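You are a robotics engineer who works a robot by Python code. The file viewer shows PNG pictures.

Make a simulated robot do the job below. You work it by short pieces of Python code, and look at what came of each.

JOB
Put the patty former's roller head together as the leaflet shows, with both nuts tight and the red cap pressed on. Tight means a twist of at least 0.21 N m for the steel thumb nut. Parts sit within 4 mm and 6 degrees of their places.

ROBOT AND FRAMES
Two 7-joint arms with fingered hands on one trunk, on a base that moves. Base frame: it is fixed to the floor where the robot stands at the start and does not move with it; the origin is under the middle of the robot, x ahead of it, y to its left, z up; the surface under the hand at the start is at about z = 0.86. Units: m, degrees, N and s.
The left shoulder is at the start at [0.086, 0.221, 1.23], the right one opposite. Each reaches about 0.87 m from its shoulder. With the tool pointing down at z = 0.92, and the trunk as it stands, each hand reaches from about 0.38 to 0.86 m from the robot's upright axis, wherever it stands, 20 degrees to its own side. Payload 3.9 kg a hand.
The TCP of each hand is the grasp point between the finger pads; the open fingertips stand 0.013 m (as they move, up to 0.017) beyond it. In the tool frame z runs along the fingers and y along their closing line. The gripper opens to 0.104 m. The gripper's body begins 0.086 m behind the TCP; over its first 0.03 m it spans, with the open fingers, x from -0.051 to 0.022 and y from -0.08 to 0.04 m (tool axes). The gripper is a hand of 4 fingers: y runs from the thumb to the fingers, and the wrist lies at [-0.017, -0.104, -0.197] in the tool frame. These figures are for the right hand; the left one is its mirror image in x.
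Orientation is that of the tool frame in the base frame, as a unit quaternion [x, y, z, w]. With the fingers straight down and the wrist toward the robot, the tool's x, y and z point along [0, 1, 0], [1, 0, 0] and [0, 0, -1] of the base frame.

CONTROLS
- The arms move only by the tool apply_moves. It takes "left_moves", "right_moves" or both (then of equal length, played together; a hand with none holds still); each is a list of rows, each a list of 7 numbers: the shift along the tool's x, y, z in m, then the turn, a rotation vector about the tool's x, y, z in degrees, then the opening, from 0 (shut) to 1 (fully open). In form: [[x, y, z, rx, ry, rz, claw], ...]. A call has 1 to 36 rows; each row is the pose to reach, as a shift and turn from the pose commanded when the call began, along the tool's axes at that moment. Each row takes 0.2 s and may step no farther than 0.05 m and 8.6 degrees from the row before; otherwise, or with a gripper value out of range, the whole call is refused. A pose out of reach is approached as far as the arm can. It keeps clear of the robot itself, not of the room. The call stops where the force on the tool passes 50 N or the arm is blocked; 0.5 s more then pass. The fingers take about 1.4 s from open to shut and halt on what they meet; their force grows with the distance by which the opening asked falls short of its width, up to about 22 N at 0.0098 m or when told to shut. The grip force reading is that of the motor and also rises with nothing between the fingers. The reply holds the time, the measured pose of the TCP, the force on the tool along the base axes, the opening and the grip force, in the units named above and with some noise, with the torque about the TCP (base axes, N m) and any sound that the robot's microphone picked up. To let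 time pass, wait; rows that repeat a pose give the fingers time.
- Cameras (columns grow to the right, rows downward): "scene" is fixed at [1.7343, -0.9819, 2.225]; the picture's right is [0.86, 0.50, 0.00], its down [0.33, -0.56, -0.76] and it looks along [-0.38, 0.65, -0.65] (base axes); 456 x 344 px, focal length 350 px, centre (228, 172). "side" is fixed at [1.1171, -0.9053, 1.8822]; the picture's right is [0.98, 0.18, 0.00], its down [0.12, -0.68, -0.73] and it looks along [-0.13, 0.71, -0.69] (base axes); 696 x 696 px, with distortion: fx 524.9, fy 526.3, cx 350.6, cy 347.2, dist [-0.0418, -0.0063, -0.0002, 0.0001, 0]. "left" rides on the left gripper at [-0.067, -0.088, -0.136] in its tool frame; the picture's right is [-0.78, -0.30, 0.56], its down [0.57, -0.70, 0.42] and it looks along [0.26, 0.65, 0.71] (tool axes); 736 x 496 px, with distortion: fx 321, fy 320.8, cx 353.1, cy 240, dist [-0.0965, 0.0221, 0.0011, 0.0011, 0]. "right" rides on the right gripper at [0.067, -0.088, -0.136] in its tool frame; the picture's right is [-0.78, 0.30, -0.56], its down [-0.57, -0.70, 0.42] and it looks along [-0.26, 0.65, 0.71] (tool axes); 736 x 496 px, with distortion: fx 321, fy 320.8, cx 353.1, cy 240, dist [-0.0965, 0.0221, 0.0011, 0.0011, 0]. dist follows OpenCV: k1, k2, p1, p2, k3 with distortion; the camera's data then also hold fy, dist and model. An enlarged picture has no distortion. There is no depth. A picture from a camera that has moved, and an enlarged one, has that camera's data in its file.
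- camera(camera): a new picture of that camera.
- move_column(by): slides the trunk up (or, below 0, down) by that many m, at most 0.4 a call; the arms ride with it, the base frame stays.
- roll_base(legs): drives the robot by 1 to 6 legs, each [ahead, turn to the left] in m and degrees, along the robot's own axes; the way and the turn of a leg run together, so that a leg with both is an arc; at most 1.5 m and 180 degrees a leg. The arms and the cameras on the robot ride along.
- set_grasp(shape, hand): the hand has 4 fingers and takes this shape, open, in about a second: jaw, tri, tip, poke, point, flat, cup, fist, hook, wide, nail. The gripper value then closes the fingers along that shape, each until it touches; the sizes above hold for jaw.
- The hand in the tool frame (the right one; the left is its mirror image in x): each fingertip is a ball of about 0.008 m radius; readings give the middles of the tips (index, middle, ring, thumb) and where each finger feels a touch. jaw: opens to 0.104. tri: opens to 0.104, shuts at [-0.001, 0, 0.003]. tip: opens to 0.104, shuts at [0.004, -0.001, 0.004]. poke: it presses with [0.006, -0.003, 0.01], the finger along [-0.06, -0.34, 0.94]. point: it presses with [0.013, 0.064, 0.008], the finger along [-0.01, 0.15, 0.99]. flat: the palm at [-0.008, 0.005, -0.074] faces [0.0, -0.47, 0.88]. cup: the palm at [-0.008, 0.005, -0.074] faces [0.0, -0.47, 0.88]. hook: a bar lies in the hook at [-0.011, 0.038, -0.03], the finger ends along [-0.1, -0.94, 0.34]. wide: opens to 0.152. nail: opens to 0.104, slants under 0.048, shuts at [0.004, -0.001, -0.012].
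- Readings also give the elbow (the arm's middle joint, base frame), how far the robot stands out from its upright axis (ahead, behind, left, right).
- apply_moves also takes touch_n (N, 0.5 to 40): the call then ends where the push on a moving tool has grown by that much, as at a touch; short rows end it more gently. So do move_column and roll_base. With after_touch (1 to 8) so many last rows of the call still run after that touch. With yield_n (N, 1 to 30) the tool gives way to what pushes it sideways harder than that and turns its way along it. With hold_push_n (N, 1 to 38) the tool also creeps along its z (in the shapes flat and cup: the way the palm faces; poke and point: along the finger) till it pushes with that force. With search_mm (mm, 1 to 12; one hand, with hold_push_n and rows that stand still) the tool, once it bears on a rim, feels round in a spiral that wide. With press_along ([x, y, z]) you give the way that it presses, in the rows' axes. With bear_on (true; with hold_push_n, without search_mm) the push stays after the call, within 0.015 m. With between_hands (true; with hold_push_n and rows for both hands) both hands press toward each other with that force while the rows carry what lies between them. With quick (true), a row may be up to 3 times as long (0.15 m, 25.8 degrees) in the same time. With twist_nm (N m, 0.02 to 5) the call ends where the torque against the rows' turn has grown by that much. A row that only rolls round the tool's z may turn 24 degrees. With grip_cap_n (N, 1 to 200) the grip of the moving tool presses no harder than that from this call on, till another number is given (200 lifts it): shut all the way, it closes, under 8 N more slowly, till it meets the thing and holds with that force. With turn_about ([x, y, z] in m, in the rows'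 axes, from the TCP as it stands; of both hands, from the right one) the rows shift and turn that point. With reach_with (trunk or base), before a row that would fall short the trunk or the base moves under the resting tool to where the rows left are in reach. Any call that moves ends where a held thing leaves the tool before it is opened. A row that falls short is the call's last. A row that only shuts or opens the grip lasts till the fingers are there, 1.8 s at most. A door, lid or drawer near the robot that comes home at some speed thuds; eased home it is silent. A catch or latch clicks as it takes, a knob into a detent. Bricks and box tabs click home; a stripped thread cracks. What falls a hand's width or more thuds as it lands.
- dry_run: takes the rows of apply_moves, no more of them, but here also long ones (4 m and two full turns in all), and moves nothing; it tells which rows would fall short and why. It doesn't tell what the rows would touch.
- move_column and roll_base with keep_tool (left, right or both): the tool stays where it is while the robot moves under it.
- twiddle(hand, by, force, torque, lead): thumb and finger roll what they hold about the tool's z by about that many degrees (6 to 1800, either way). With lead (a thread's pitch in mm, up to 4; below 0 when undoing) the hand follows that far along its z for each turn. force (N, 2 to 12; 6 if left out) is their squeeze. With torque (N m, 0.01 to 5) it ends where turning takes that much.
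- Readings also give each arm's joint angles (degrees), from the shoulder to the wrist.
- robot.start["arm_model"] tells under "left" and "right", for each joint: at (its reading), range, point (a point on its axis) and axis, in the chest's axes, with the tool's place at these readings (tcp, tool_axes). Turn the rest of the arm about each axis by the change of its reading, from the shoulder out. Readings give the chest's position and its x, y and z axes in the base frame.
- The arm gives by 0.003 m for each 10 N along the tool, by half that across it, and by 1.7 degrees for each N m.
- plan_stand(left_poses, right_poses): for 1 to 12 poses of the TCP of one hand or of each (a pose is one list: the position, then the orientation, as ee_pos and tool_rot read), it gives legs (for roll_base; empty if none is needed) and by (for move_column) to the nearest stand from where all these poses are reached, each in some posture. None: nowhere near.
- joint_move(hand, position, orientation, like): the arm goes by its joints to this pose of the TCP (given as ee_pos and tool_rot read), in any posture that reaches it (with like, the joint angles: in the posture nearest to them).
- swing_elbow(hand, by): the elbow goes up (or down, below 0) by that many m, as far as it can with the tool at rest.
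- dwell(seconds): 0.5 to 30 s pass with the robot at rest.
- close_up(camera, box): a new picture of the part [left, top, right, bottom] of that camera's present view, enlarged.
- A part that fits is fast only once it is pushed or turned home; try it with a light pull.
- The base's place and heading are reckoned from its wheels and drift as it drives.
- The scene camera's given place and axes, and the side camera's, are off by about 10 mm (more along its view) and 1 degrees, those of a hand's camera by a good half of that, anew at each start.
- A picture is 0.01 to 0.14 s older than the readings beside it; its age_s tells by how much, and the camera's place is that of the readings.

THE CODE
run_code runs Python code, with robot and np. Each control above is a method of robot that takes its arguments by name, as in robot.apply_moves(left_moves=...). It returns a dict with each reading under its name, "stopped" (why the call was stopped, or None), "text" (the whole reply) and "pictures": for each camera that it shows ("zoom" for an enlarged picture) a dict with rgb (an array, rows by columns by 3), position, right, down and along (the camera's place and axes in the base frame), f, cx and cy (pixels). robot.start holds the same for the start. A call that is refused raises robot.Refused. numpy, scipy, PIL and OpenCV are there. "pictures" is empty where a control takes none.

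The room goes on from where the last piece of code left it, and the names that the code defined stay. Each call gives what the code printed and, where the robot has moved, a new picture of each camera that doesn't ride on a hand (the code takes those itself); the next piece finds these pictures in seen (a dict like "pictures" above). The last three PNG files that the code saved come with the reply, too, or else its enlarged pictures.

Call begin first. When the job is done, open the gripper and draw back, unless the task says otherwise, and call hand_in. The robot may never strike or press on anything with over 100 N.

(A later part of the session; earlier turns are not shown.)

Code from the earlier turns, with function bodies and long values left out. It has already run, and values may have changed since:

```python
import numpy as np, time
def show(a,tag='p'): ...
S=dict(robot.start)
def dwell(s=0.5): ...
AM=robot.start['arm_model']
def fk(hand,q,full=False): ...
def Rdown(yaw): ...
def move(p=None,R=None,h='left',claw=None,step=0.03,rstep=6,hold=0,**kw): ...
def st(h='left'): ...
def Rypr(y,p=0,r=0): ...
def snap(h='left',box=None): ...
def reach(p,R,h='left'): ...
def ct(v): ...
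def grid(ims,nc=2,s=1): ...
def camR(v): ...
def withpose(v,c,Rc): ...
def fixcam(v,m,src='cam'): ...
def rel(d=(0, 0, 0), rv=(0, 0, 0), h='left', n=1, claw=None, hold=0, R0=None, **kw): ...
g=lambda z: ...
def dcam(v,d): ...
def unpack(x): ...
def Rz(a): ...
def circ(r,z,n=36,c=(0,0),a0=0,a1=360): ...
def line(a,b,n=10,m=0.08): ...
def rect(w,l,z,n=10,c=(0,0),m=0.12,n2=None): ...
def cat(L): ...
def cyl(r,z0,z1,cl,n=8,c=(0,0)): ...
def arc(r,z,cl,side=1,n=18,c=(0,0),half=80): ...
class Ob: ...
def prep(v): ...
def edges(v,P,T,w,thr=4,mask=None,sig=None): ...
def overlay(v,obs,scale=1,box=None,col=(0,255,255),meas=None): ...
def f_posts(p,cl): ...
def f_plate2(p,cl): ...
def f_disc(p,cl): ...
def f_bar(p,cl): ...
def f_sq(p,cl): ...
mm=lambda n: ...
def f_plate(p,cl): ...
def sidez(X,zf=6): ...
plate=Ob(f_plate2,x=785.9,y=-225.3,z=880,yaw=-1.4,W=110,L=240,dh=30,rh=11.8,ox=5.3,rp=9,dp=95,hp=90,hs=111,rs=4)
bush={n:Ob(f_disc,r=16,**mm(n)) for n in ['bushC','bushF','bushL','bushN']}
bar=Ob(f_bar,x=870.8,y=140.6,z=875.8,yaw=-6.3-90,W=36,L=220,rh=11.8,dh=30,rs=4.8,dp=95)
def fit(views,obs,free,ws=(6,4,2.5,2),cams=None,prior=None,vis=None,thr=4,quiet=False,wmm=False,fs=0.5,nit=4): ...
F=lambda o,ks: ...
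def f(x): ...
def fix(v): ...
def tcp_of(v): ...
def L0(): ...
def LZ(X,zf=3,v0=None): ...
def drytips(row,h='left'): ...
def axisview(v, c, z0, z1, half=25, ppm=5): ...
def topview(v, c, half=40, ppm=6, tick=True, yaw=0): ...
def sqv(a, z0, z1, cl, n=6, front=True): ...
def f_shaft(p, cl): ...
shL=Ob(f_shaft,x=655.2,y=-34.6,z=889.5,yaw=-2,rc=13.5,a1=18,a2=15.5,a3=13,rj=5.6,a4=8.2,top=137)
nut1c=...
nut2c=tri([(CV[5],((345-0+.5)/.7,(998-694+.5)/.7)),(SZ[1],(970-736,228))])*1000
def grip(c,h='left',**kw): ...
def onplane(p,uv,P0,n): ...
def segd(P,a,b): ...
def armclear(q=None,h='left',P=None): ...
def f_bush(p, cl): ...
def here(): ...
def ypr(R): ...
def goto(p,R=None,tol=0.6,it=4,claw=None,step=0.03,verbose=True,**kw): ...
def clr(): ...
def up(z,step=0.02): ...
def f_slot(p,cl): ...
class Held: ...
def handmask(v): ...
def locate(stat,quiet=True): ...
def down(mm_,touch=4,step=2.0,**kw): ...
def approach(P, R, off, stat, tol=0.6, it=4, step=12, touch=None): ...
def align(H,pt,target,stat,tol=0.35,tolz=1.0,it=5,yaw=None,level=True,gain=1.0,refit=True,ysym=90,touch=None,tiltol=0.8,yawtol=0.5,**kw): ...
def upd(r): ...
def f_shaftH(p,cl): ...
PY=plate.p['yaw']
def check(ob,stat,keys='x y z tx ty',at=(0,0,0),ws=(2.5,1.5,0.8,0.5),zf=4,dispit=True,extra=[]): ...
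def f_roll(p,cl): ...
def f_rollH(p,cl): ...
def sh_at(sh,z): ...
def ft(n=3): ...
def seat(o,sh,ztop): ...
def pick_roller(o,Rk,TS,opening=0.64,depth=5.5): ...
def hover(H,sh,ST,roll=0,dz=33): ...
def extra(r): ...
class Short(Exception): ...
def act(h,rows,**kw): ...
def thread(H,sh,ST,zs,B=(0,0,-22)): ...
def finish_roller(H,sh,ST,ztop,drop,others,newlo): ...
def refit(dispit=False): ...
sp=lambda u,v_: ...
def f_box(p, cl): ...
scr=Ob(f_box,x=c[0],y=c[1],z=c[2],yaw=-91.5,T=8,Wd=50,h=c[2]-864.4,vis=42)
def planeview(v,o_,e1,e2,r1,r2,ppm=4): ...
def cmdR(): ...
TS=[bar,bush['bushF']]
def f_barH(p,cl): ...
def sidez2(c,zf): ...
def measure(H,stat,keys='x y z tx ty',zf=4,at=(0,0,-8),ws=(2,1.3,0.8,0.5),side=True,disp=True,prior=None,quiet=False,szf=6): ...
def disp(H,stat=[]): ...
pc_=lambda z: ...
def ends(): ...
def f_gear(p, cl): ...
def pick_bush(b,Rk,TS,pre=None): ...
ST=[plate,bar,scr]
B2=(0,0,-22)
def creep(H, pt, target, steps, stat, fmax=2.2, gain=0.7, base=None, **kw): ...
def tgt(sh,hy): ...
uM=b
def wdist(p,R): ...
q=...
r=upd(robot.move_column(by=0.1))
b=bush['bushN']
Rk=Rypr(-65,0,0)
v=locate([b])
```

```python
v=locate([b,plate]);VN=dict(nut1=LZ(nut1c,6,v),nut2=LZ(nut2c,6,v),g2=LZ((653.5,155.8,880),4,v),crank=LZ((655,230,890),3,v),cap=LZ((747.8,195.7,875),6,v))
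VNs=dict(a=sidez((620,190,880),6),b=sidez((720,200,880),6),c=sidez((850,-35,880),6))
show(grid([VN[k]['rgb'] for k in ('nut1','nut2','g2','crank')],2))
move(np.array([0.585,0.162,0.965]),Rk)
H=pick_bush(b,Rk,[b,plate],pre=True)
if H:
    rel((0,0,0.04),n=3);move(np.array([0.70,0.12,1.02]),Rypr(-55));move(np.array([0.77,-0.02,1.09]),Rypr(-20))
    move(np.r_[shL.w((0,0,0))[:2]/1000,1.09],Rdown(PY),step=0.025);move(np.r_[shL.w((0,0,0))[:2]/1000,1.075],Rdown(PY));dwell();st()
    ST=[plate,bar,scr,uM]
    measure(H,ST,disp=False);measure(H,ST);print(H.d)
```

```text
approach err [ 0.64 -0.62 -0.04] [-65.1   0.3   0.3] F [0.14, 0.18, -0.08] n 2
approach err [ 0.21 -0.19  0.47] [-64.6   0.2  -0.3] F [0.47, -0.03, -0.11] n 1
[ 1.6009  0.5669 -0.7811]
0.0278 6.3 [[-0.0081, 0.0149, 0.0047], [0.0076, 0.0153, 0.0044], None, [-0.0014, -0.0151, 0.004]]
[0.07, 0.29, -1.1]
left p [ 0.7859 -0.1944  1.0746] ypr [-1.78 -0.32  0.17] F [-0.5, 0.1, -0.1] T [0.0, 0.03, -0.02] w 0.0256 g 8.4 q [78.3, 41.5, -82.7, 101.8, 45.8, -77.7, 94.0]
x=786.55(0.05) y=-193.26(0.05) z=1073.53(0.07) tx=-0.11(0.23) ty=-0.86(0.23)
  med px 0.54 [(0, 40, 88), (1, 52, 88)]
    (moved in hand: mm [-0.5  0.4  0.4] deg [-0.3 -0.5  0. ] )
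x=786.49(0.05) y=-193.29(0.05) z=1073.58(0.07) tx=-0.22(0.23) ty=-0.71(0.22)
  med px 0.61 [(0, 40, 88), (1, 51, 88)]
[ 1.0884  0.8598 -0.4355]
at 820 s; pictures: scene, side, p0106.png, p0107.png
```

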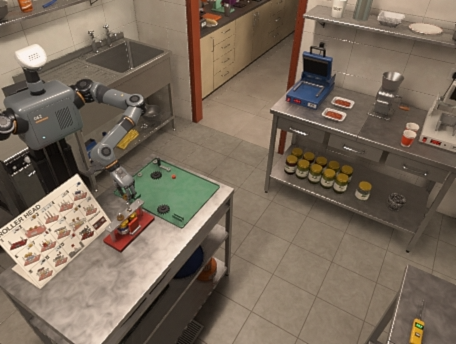

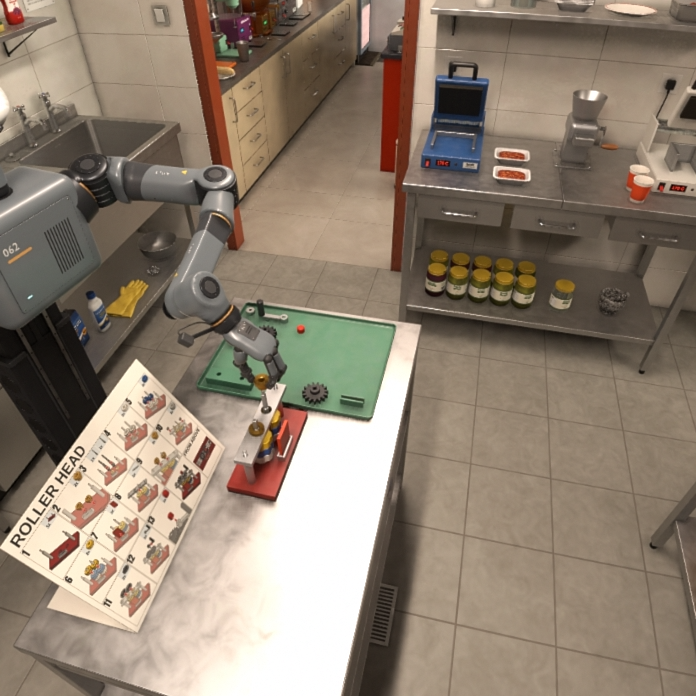

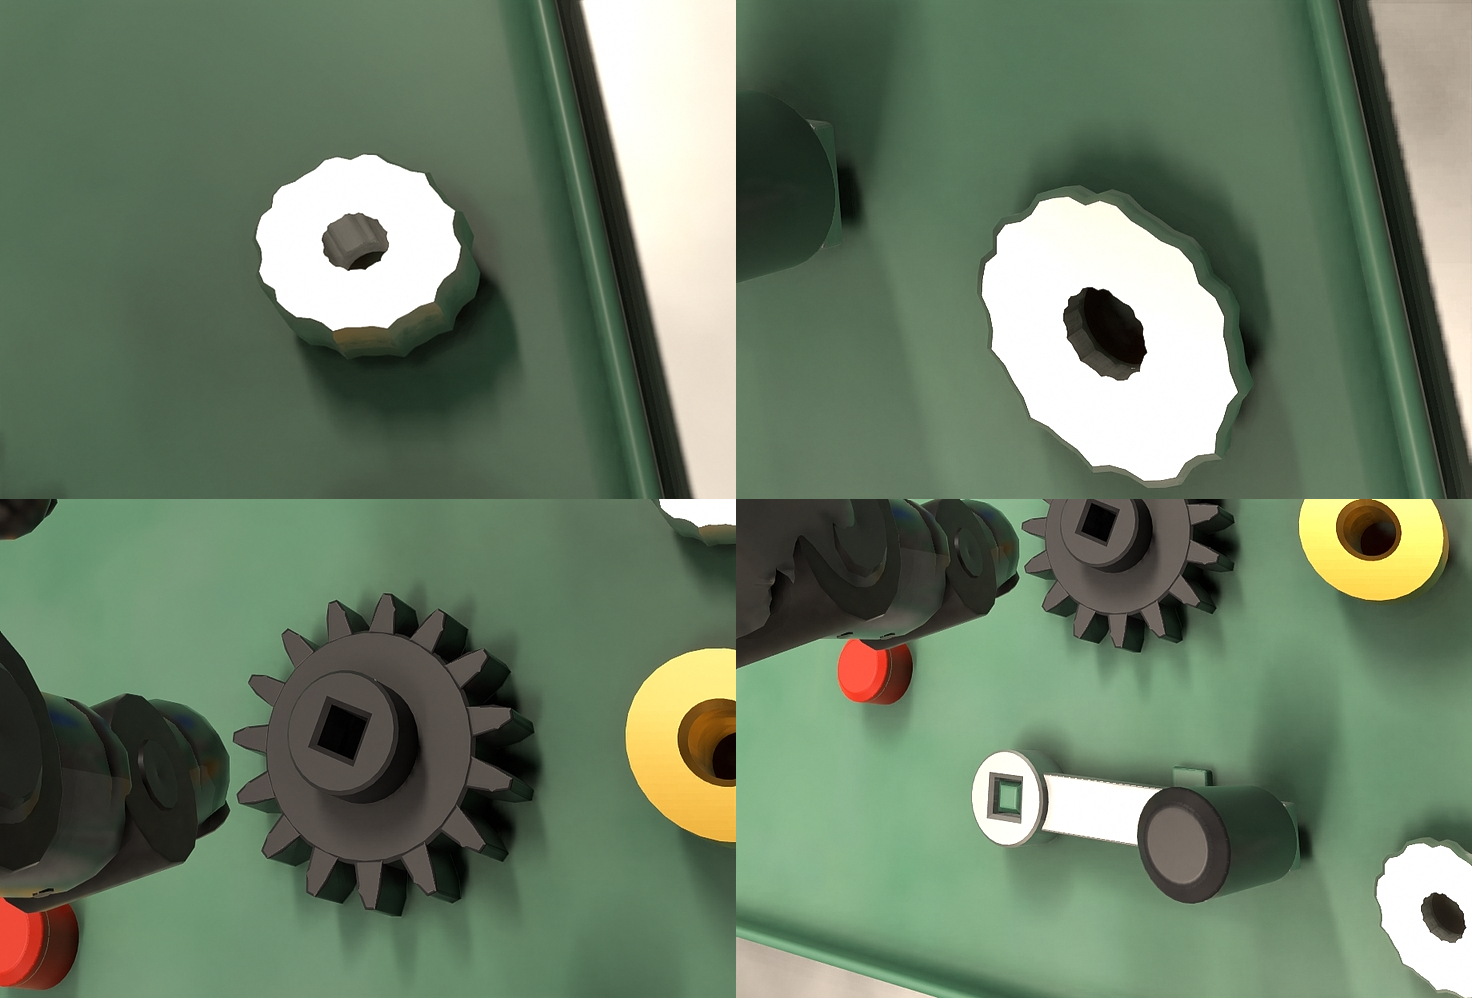

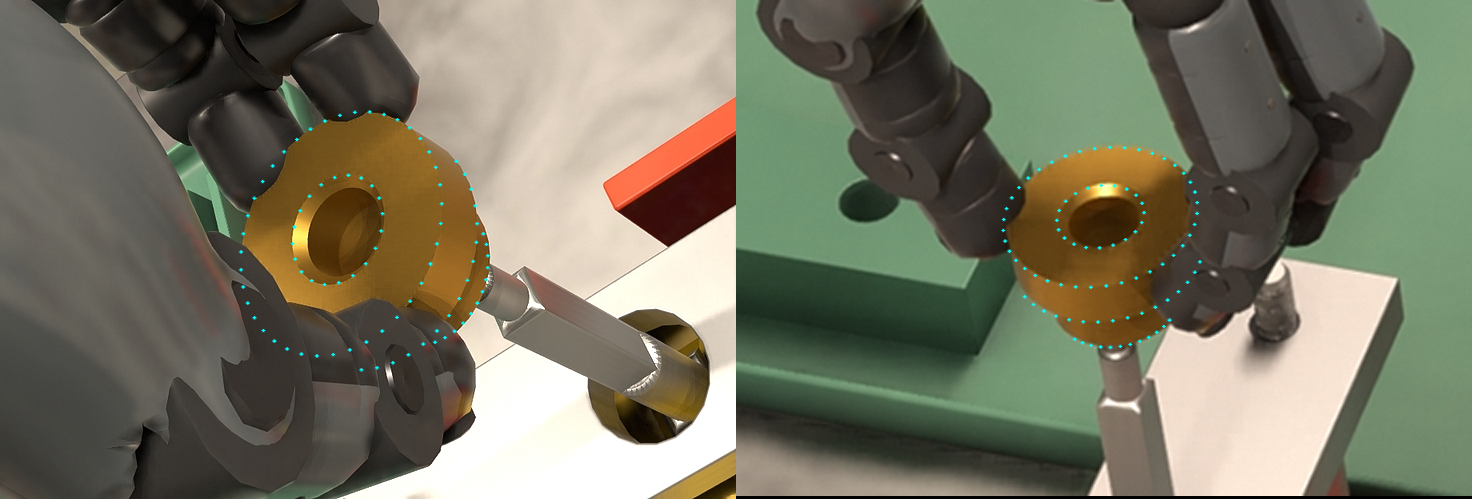

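```python
import inspect
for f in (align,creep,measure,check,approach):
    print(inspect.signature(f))
st()
r=align(H,B2,sh_at(shL,1045),ST,tol=0.45,tolz=1,it=5,gain=0.9,tiltol=1.2)
print(r)
```

```text
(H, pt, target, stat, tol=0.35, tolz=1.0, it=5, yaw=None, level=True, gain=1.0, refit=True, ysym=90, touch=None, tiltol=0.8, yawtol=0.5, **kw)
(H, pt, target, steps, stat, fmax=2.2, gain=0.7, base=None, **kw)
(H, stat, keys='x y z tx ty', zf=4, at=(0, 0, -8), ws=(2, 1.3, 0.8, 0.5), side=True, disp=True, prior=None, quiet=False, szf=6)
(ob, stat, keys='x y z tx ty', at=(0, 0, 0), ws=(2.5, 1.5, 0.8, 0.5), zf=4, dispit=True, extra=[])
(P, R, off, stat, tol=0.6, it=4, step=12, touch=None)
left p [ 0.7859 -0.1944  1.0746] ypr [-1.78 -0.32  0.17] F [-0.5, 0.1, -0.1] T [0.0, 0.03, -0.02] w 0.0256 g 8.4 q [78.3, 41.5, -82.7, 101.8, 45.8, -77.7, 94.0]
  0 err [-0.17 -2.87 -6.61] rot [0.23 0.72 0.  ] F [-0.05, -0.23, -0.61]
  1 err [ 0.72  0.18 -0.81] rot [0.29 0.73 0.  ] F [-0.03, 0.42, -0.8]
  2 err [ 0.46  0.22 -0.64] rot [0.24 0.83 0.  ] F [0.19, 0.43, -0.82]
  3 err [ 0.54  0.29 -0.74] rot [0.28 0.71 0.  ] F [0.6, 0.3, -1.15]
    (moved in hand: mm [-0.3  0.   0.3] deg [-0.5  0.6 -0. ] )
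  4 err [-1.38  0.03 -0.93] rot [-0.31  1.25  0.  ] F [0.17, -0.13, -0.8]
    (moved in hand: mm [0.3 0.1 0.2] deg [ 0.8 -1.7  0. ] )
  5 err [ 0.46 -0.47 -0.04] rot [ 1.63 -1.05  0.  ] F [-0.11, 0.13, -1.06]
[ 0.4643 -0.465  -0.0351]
at 825 s; pictures: scene, side, 2093_zoom.png, 2097_zoom.png, 2098_zoom.png
```

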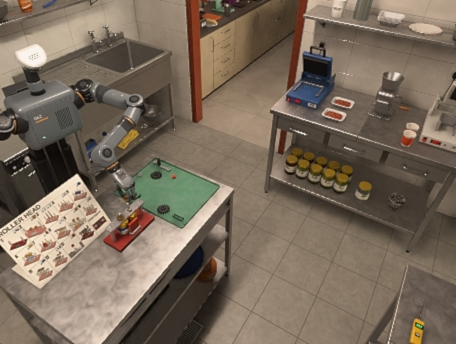

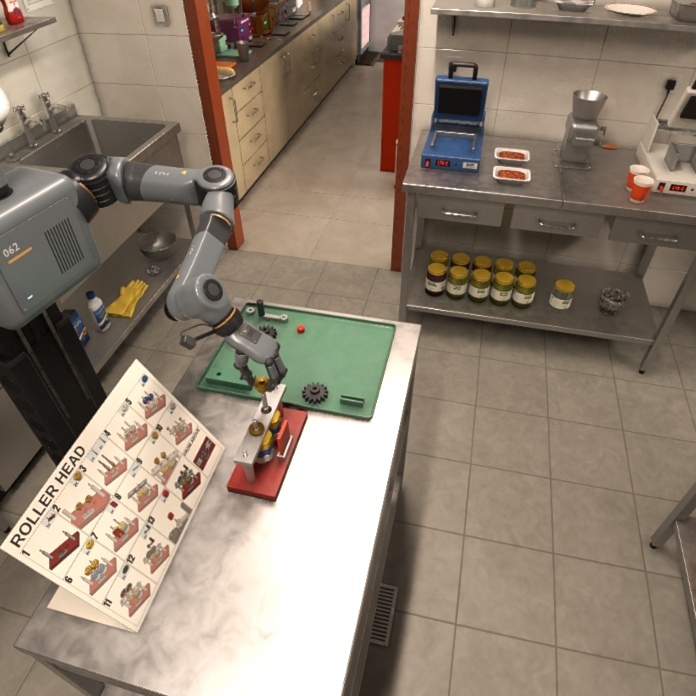

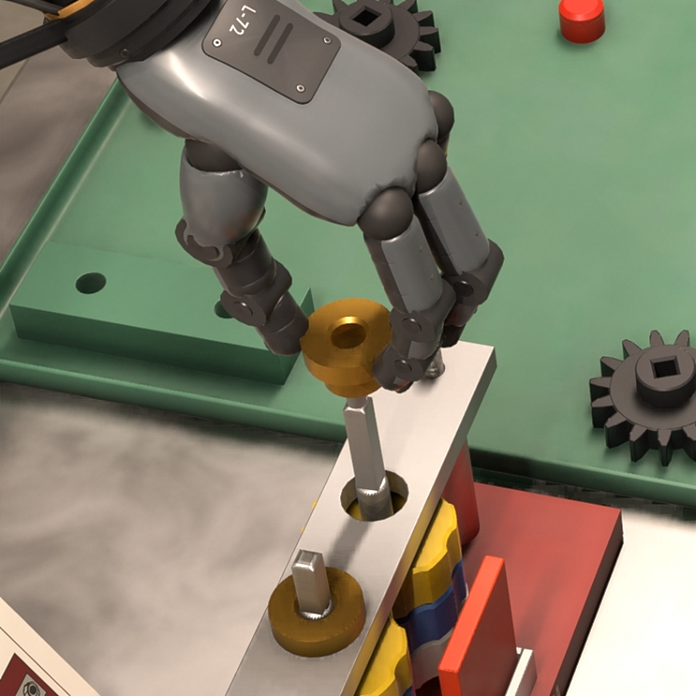

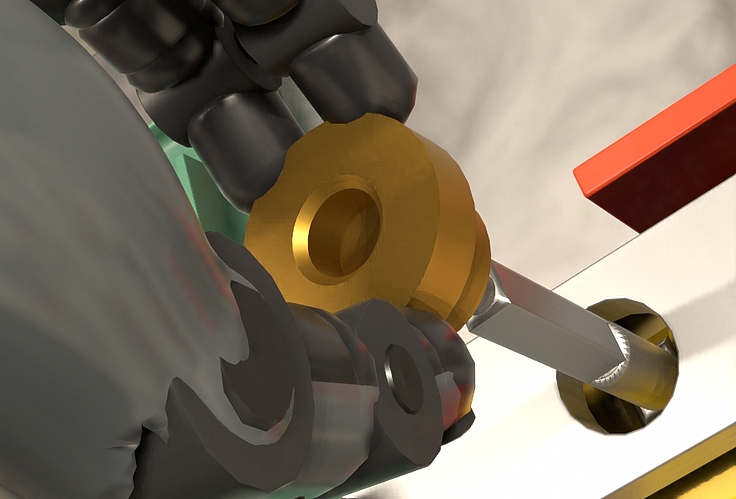

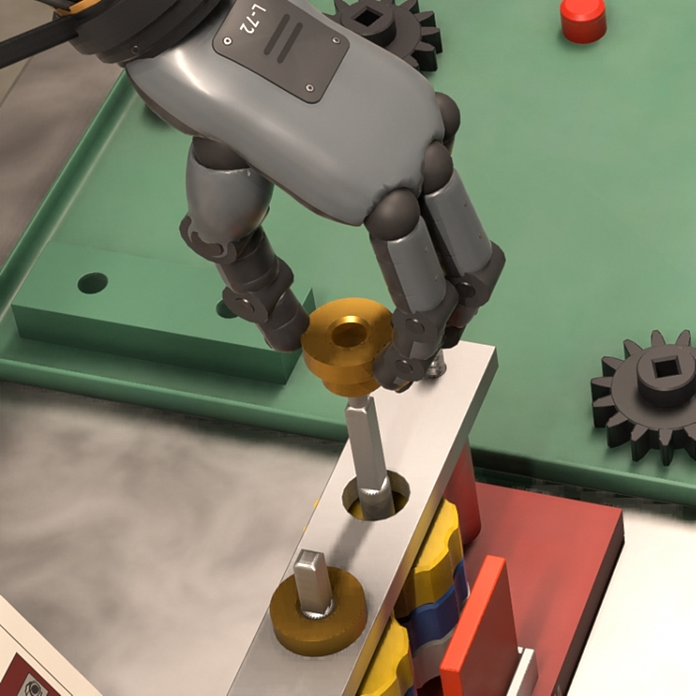

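```python
print(H.ob.p if hasattr(H,'ob') else H.__dict__.keys())
r=creep(H,B2,tgt(shL,30),[4,4,3,3,4],ST)
print(r)
```

```text
{'yaw': np.float64(62.98816083940408), 'tx': -1.634686215739381, 'ty': 1.054787874396821, 'r': 17.014118764293062, 'x': 786.5376516768032, 'y': -195.16877521313032, 'z': 1067.0223607299283, 'rb': 7.6414754494056805, 'tf': 8.916214338893553, 'rs': 11.28495786737621, 'h': 22, 'ch': 0.3}
  z 1040.8 off [0.11 0.62] tilt [-1.9  1. ] yaw 63.0 dF [ 0.2 -0.2  0. ]
  z 1036.6 off [0.73 0.45] tilt [-1.6  0.9] yaw 63.0 dF [-0.1  0.   0.3]
  z 1034.0 off [-0.31  0.42] tilt [-1.9  0.9] yaw 63.0 dF [ 0.2  0.1 -0. ]
    (moved in hand: mm [-0.3  0.1  0.2] deg [-0.7  0.6 -0. ] )
  z 1030.7 off [-0.32 -0.32] tilt [-1.4  0.2] yaw 63.0 dF [0.2 0.2 0.4]
  z 1026.8 off [-0.25 -0.16] tilt [-1.7  0.7] yaw 63.0 dF [-0.1 -0.3  0. ]
True
at 831 s; pictures: scene, side, 2119_zoom.png, 2123_zoom.png, 2124_zoom.png
```

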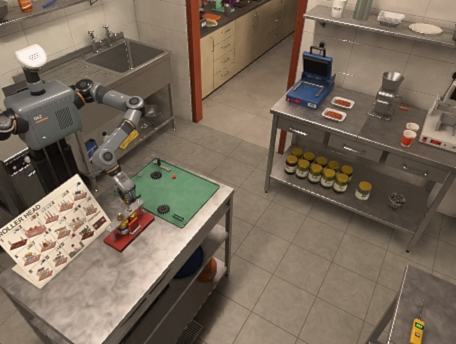

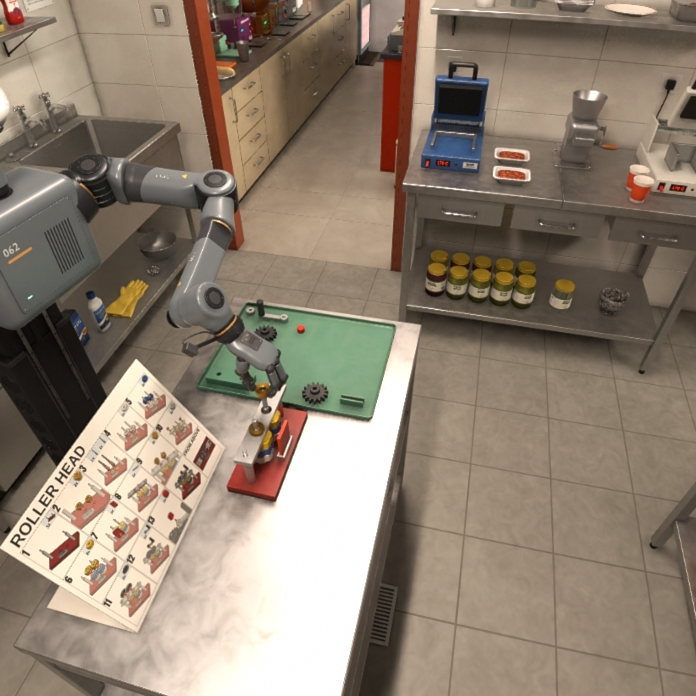

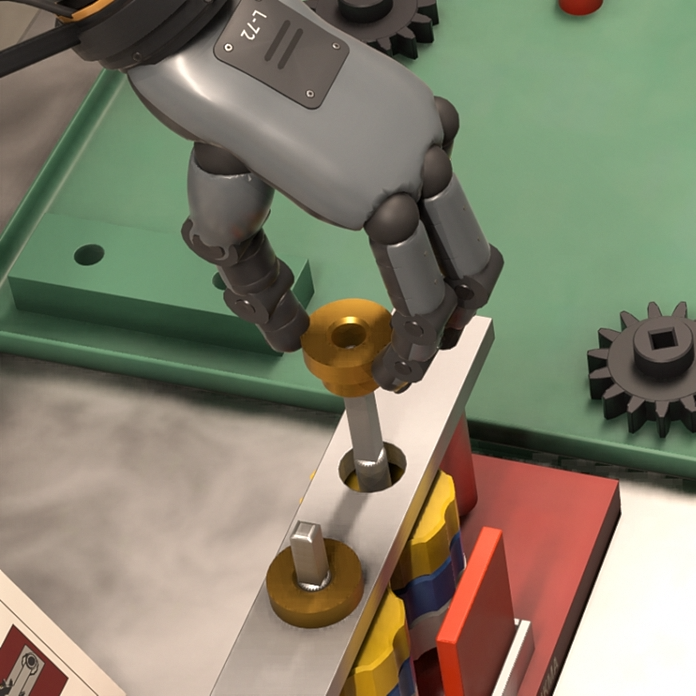

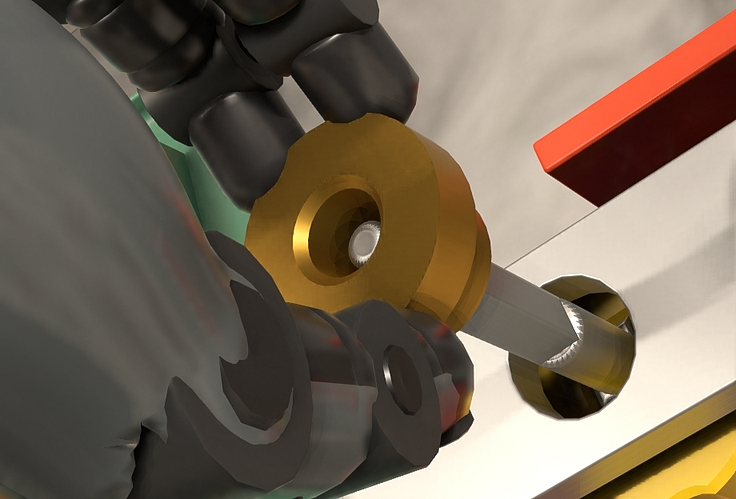

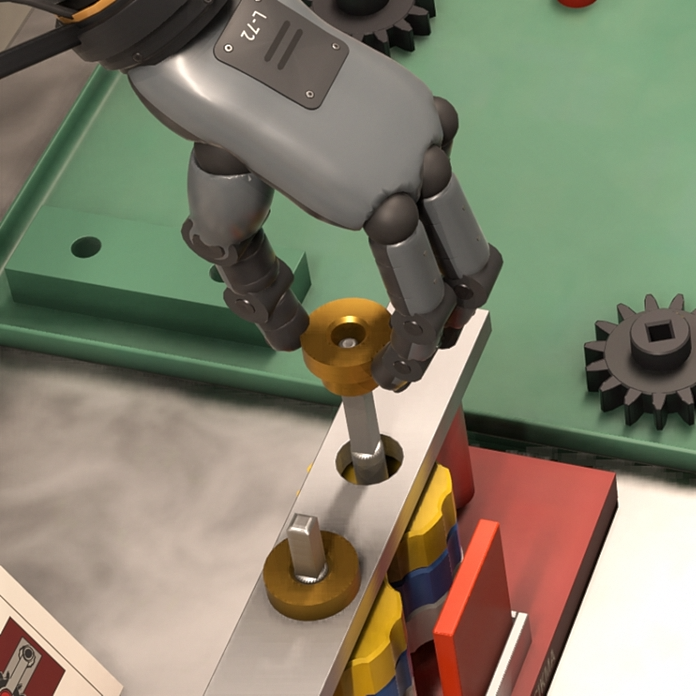

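```python
r=creep(H,B2,tgt(shL,30),[10,10,10,7,3,3],ST)
print(r)
```

```text
z 1016.5 off [ 0.1  -0.65] tilt [-1.1  0.6] yaw 63.0 dF [-0.   0.5  0.1]
  z 1006.6 off [ 0.17 -0.08] tilt [-1.4  0.3] yaw 63.0 dF [ 0.2  0.4 -0.2]
  z 996.6 off [0.3  0.29] tilt [-1.4  0.4] yaw 63.0 dF [-0.3  0.3 -0.1]
  z 989.4 off [-0.52 -0.42] tilt [-1.6  0.5] yaw 63.0 dF [ 0.1  0.  -0.2]
    (moved in hand: mm [ 0.  -0.1 -0.4] deg [ 1.2 -0.8  0. ] )
  z 987.0 off [-1.01 -0.31] tilt [-2.4  1.7] yaw 63.0 dF [-0.   0.   0.3]
  z 984.6 off [-0.15  0.24] tilt [-2.4  1.1] yaw 63.0 dF [ 0.3 -0.1  0.6]
True
at 840 s; pictures: scene, side, 2150_zoom.png, 2154_zoom.png, 2155_zoom.png
```

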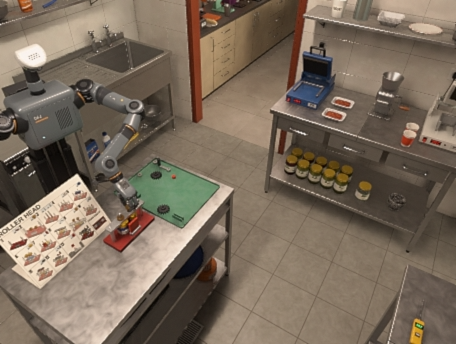

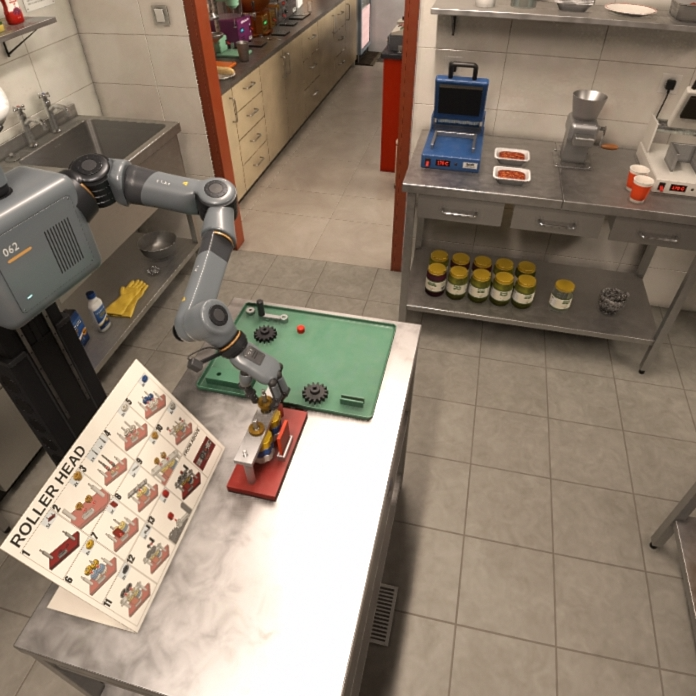

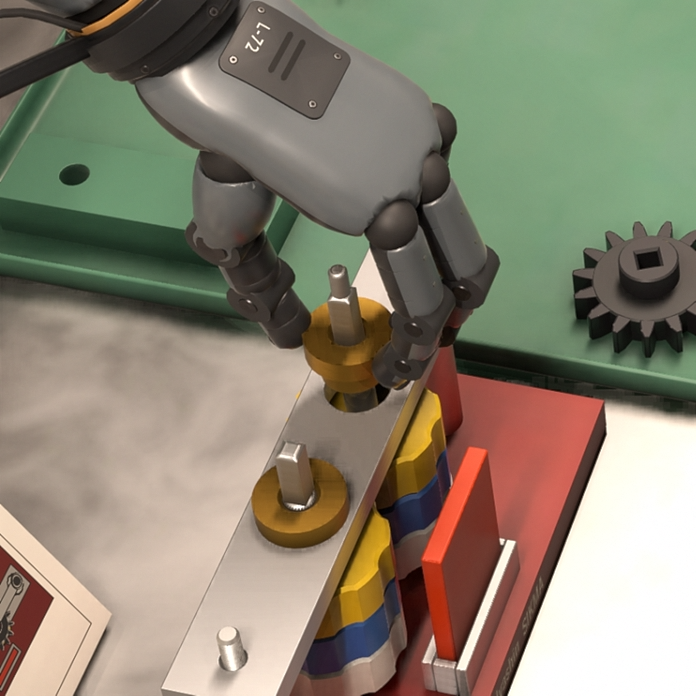

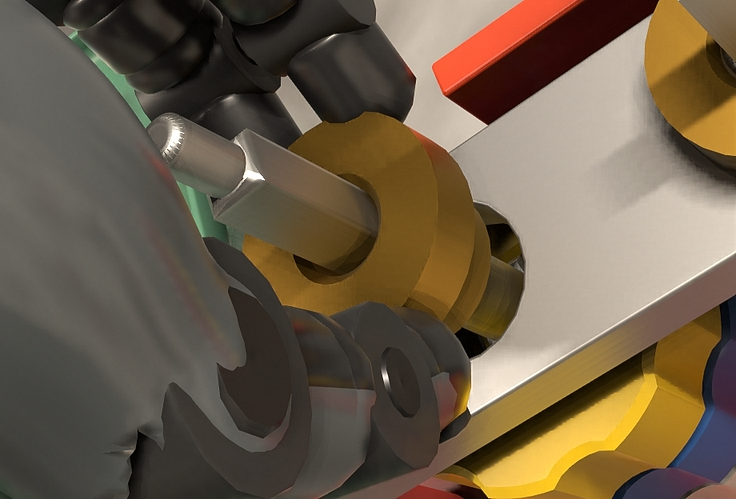

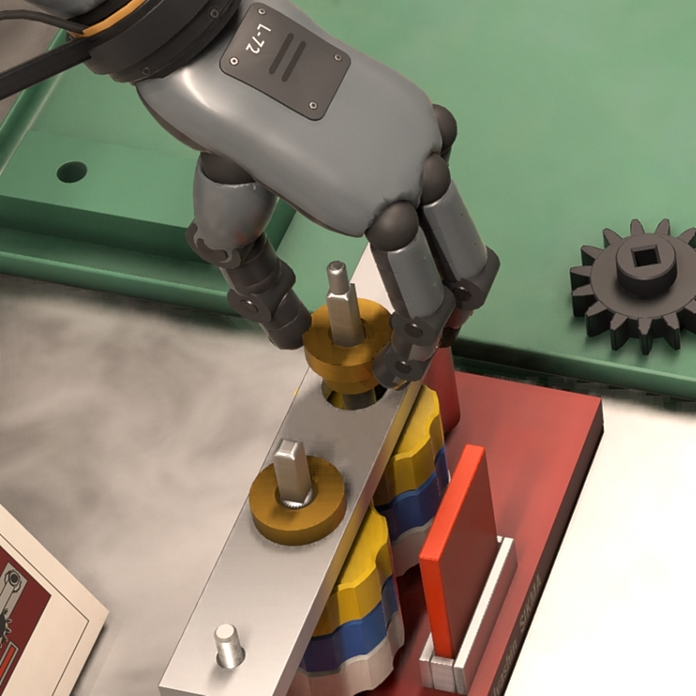

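```python
print(tgt(shL,30)(980), bar.w((0,30,0)))
r=creep(H,B2,lambda z:bar.w((0,30,0))[:2],[3,2.5,2.5,3,3],ST)
print(r);st()
```

```text
[ 786.2478 -195.4554] [ 786.1691 -195.2598  977.9254]
  z 980.3 off [ 0.44 -0.16] tilt [-1.9  1.6] yaw 63.0 dF [-0.5 -0.2 -0.4]
  z 977.7 off [-0.3  -0.31] tilt [-2.5  1.6] yaw 63.0 dF [-0.4  0.3 -0.7]
  z 975.6 off [-0.38 -0.1 ] tilt [-2.7  1.4] yaw 63.0 dF [ 0.1  0.1 -0.6]
    (moved in hand: mm [ 0.   0.1 -0.1] deg [-0.3  1.8 -0. ] )
  z 972.9 off [0.23 0.11] tilt [-1.   1.1] yaw 63.0 dF [-0.5  0.3 -0.5]
  z 970.6 off [0.48 0.02] tilt [-0.8  1.1] yaw 63.0 dF [-2.2  0.1  0.4]
True
left p [ 0.7866 -0.1974  0.9937] ypr [-1.62  1.13 -0.18] F [-1.4, -0.1, -0.5] T [-0.02, 0.02, 0.03] w 0.0259 g 7.7 q [73.1, 36.9, -88.0, 94.8, 40.4, -71.0, 96.7]
at 847 s; pictures: scene, side, 2176_zoom.png, 2180_zoom.png, 2181_zoom.png
```

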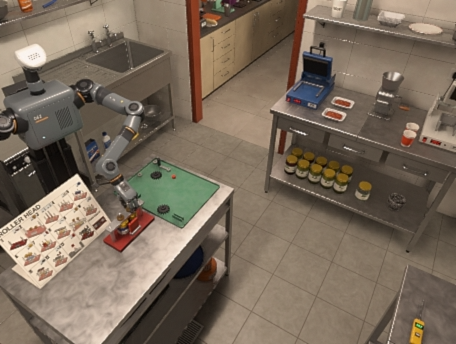

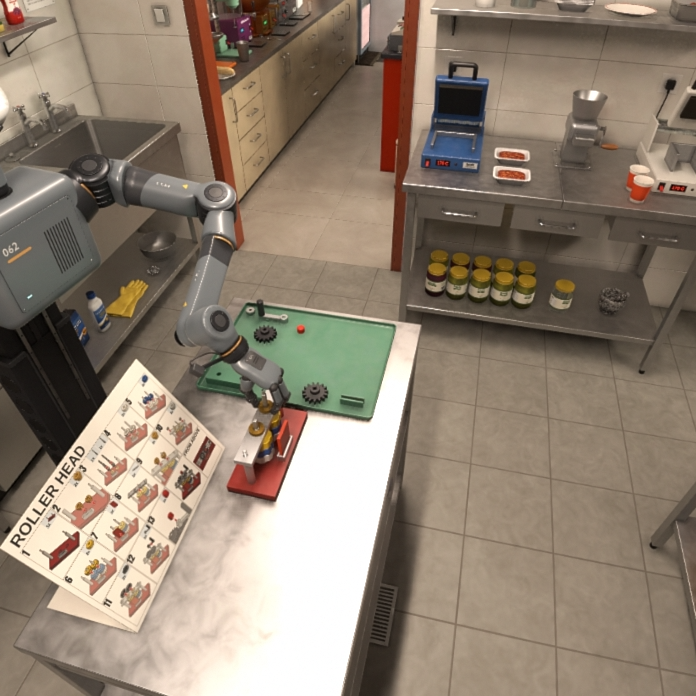

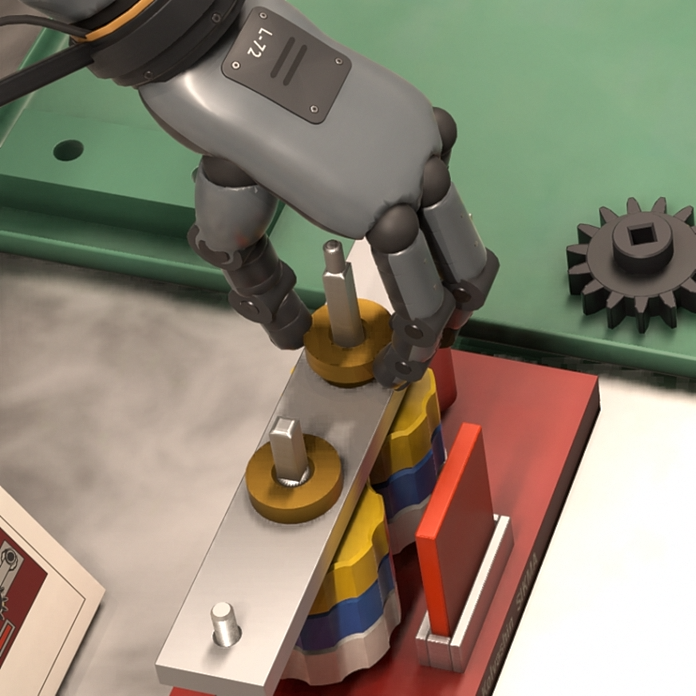

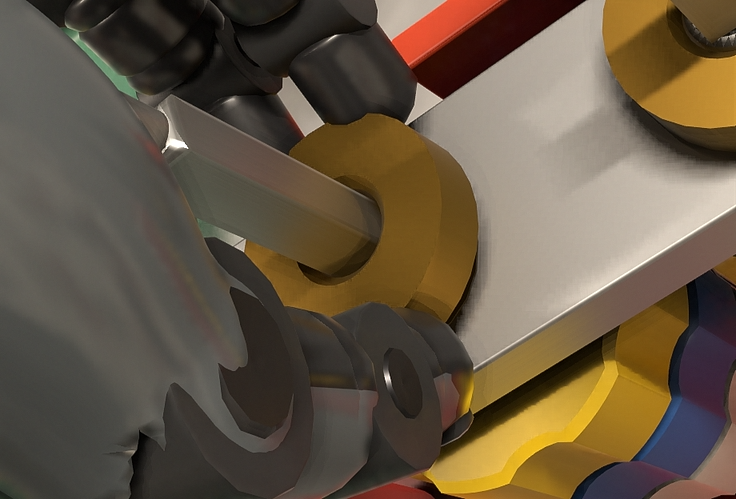

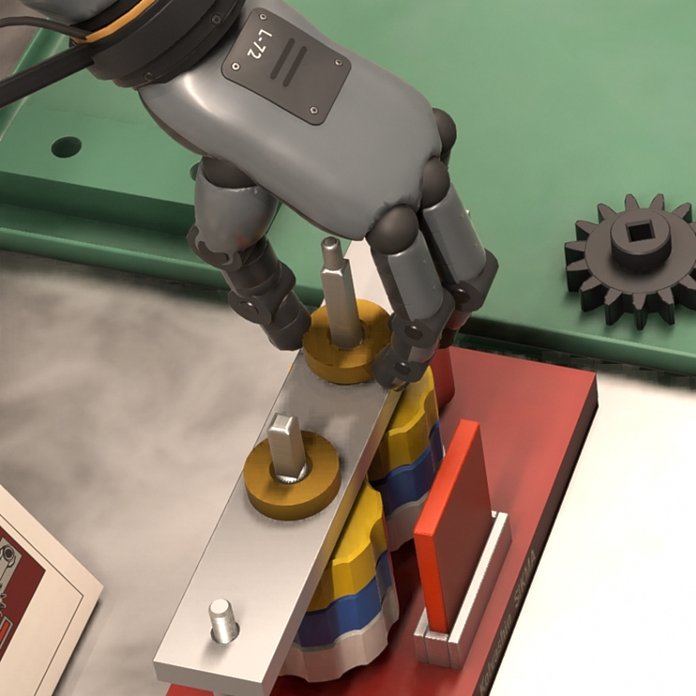

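```python
r=creep(H,B2,lambda z:bar.w((0,30,0))[:2],[2],ST)
grip(0.36);dwell();st()
rel((0,0,0.085),n=8);dwell();st()
uP=b;q=bar.w((0,30,9));uP.p.update(x=q[0],y=q[1],z=q[2],tx=0,ty=0,stem=0)
print(check(uP,ST))
print(uP.p['z']-bar.p['z'])
```

```text
(moved in hand: mm [-0.2 -0.1 -0.3] deg [-1.1  0.4 -0. ] )
  z 969.0 off [0.67 0.36] tilt [-0.5 -0.1] yaw 63.0 dF [ 1.8 -0.1 -0.1]
left p [ 0.7862 -0.1954  0.991 ] ypr [-1.62  1.13 -0.18] F [-0.5, 0.6, 0.0] T [0.02, 0.0, 0.0] w 0.0371 g 0.0 q [72.9, 36.9, -88.1, 94.8, 40.1, -70.9, 96.9]
left p [ 0.786  -0.1973  1.0753] ypr [-1.62  1.13 -0.18] F [0.7, -0.7, 0.1] T [0.01, 0.03, 0.01] w 0.0371 g 0.1 q [78.3, 40.9, -82.0, 100.7, 47.6, -77.6, 93.0]
x=786.38(0.03) y=-195.42(0.04) z=986.60(0.08) tx=-0.23(0.30) ty=-0.13(0.28)
  med px 0.42 [(0, 65, 76), (1, 50, 76)]
[{'position': array([ 0.695 , -0.2635,  1.2086]), 'right': array([-0.3265, -0.772 , -0.5453]), 'down': array([-0.6901,  0.589 , -0.4206]), 'along': array([ 0.6459,  0.239 , -0.7251]), 'f': 1231.5, 'cx': 160.6, 'cy': -126.7, 'age_s': 0.025, 'rgb': array([[[ 58,  54,  50],
        [ 59,  55,  51],
        [ 59,  55,  51],
        ...,
        [255, 255, 245],
        [255, 255, 244],
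        [255, 255, 243]],

       [[ 57,  53,  48],
        [ 57,  53,  49],
        [ 58,  54,  50],
        ...,
        [255, 255, 245],
        [255, 255, 245],
        [255, 255, 245]],

       [[ 56,  53,  48],
        [ 58,  54,  50],
        [ 57,  53,  50],
        ...,
        [254, 255, 244],
        [255, 255, 246],
        [255, 255, 246]],

       ...,

       [[ 19,  26,  20],
        [ 18,  24,  18],
        [ 19,  25,  19],
        ...,
        [101,  72,  64],
        [101,  73,  65],
        [101,  73,  65]],

       [[ 20,  27,  21],
        [ 20,  26,  20],
        [ 20,  26,  20],
        ...,
        [100,  71,  62],
        [101,  71,  63],
        [ 99,  69,  61]],

       [[ 19,  26,  20],
        [ 19,  26,  20],
        [ 20,  28,  20],
        ...,
        [102,  71,  63],
        [101,  70,  62],
        [100,  69,  62]]], shape=(499, 736, 3), dtype=uint8), 'hand': 'left', 'tcp': array([ 0.786 , -0.1973,  1.0753]), 'Rt': array([[ 0.0283,  0.9994, -0.0198],
       [ 0.9996, -0.0283, -0.0025],
       [-0.0031, -0.0198, -0.9998]]), 'q': array([ 78.3,  40.9, -82. , 100.7,  47.6, -77.6,  93. ]), 'tips': array([[-0.0094,  0.0259,  0.0038],
       [ 0.011 ,  0.0266,  0.0035],
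       [ 0.0291, -0.0071, -0.0552],
       [-0.0005, -0.0281,  0.0035]])}, {'position': array([ 1.13  , -0.8951,  1.876 ]), 'right': array([ 0.9789,  0.2043, -0.0059]), 'down': array([ 0.1356, -0.6709, -0.729 ]), 'along': array([-0.1529,  0.7128, -0.6845]), 'f': 3126.7, 'cx': 857.1, 'cy': -9.2, 'age_s': 0.033, 'rgb': array([[[106,  93,  85],
        [104,  91,  82],
        [103,  91,  81],
        ...,
        [129, 165, 127],
        [129, 165, 127],
        [128, 165, 128]],

       [[109,  96,  86],
        [105,  92,  82],
        [106,  93,  83],
        ...,
        [128, 164, 126],
        [130, 167, 128],
        [129, 166, 128]],

       [[107,  94,  84],
        [106,  93,  82],
        [106,  93,  83],
        ...,
        [129, 167, 128],
        [129, 167, 128],
        [130, 167, 128]],

       ...,

       [[242, 216, 189],
        [242, 216, 189],
        [242, 215, 188],
        ...,
        [255, 255, 255],
        [255, 255, 255],
        [255, 255, 255]],

       [[243, 217, 190],
        [242, 216, 189],
        [242, 216, 188],
        ...,
        [254, 254, 255],
        [255, 255, 255],
        [253, 255, 255]],

       [[242, 217, 189],
        [242, 217, 189],
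        [241, 215, 186],
        ...,
        [255, 255, 255],
        [255, 254, 255],
        [254, 254, 255]]], shape=(696, 696, 3), dtype=uint8)}]
8.714235773861333
at 852 s; pictures: scene, side, p0108.png
```

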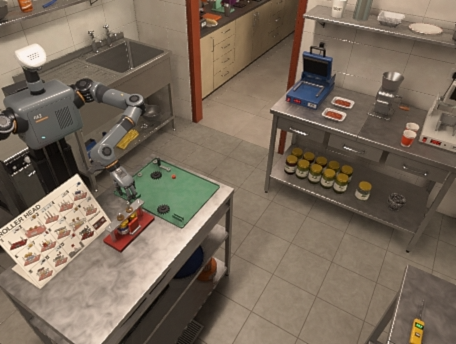

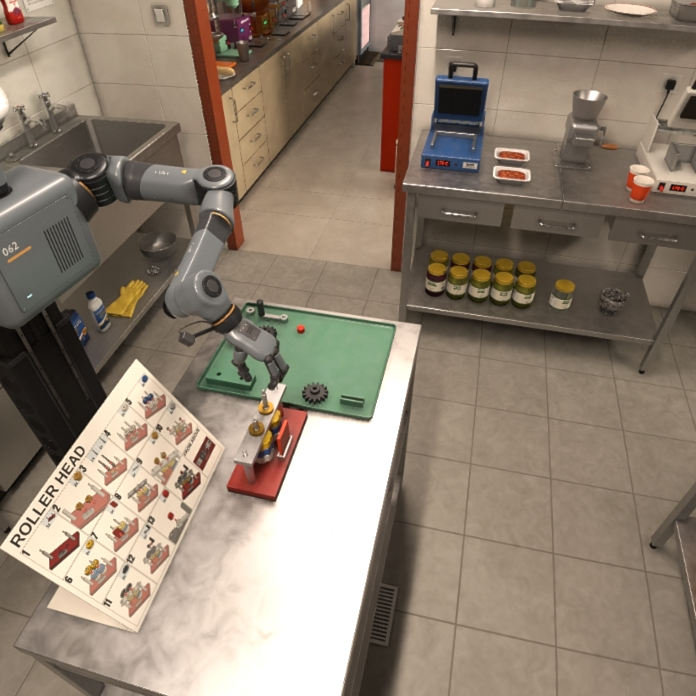

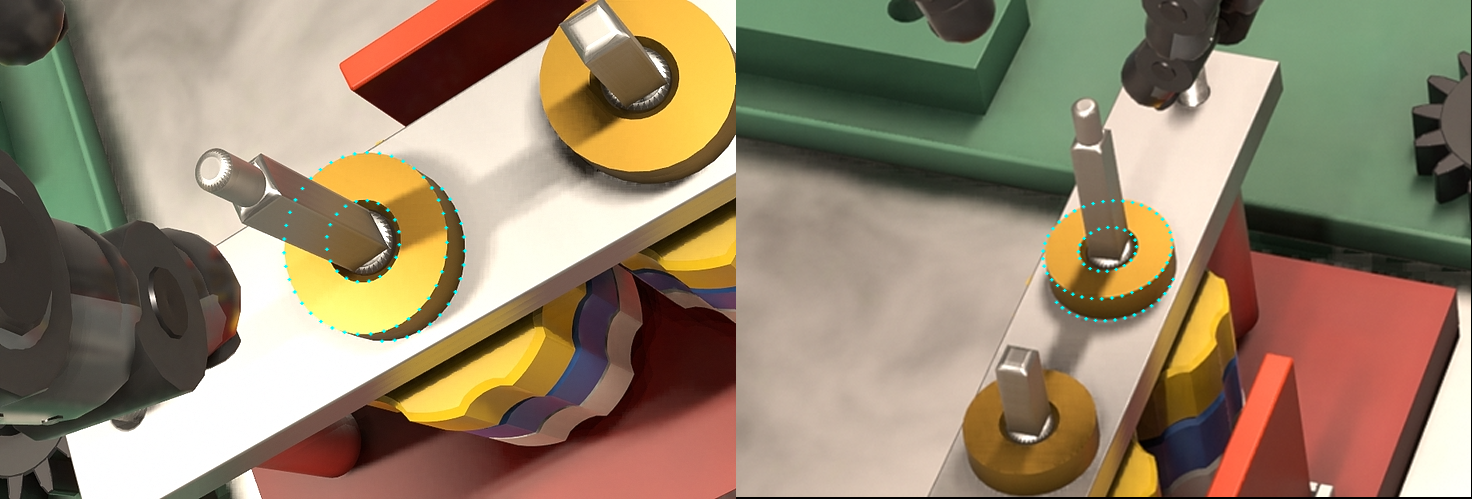

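```python
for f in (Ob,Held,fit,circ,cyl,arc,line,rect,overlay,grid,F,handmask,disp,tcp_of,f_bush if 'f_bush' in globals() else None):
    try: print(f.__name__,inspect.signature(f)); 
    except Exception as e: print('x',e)
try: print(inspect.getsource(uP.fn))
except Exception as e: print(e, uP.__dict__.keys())
print(type(VN),VN.keys() if isinstance(VN,dict) else len(VN), VNs.keys() if isinstance(VNs,dict) else len(VNs))
print([ (o.fn.__name__ if hasattr(o,'fn') else o) for o in TS] if 'TS' in globals() else None)
print(nut1c,nut2c)
show(grid([VN['nut1']['rgb'],VN['nut2']['rgb']],2))
show(grid([VNs['a']['rgb'],VNs['b']['rgb']],2))
```

```text
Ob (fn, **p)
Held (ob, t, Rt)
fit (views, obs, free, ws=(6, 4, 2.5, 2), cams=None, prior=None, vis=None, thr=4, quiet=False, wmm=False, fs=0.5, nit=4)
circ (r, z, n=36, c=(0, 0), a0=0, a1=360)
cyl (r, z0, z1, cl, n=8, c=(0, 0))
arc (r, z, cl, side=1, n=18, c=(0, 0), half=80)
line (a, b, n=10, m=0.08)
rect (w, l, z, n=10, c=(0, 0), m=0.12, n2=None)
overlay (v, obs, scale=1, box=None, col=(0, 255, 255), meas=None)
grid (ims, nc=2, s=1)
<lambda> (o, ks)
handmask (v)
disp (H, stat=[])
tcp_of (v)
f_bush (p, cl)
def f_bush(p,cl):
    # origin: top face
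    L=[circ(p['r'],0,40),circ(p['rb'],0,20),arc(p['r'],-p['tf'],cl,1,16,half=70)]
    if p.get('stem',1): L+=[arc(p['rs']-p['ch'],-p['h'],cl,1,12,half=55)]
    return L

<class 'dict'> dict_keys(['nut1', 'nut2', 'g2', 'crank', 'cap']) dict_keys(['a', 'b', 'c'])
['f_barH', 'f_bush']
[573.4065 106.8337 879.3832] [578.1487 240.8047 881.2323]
at 852 s; pictures: p0109.png, p0110.png
```

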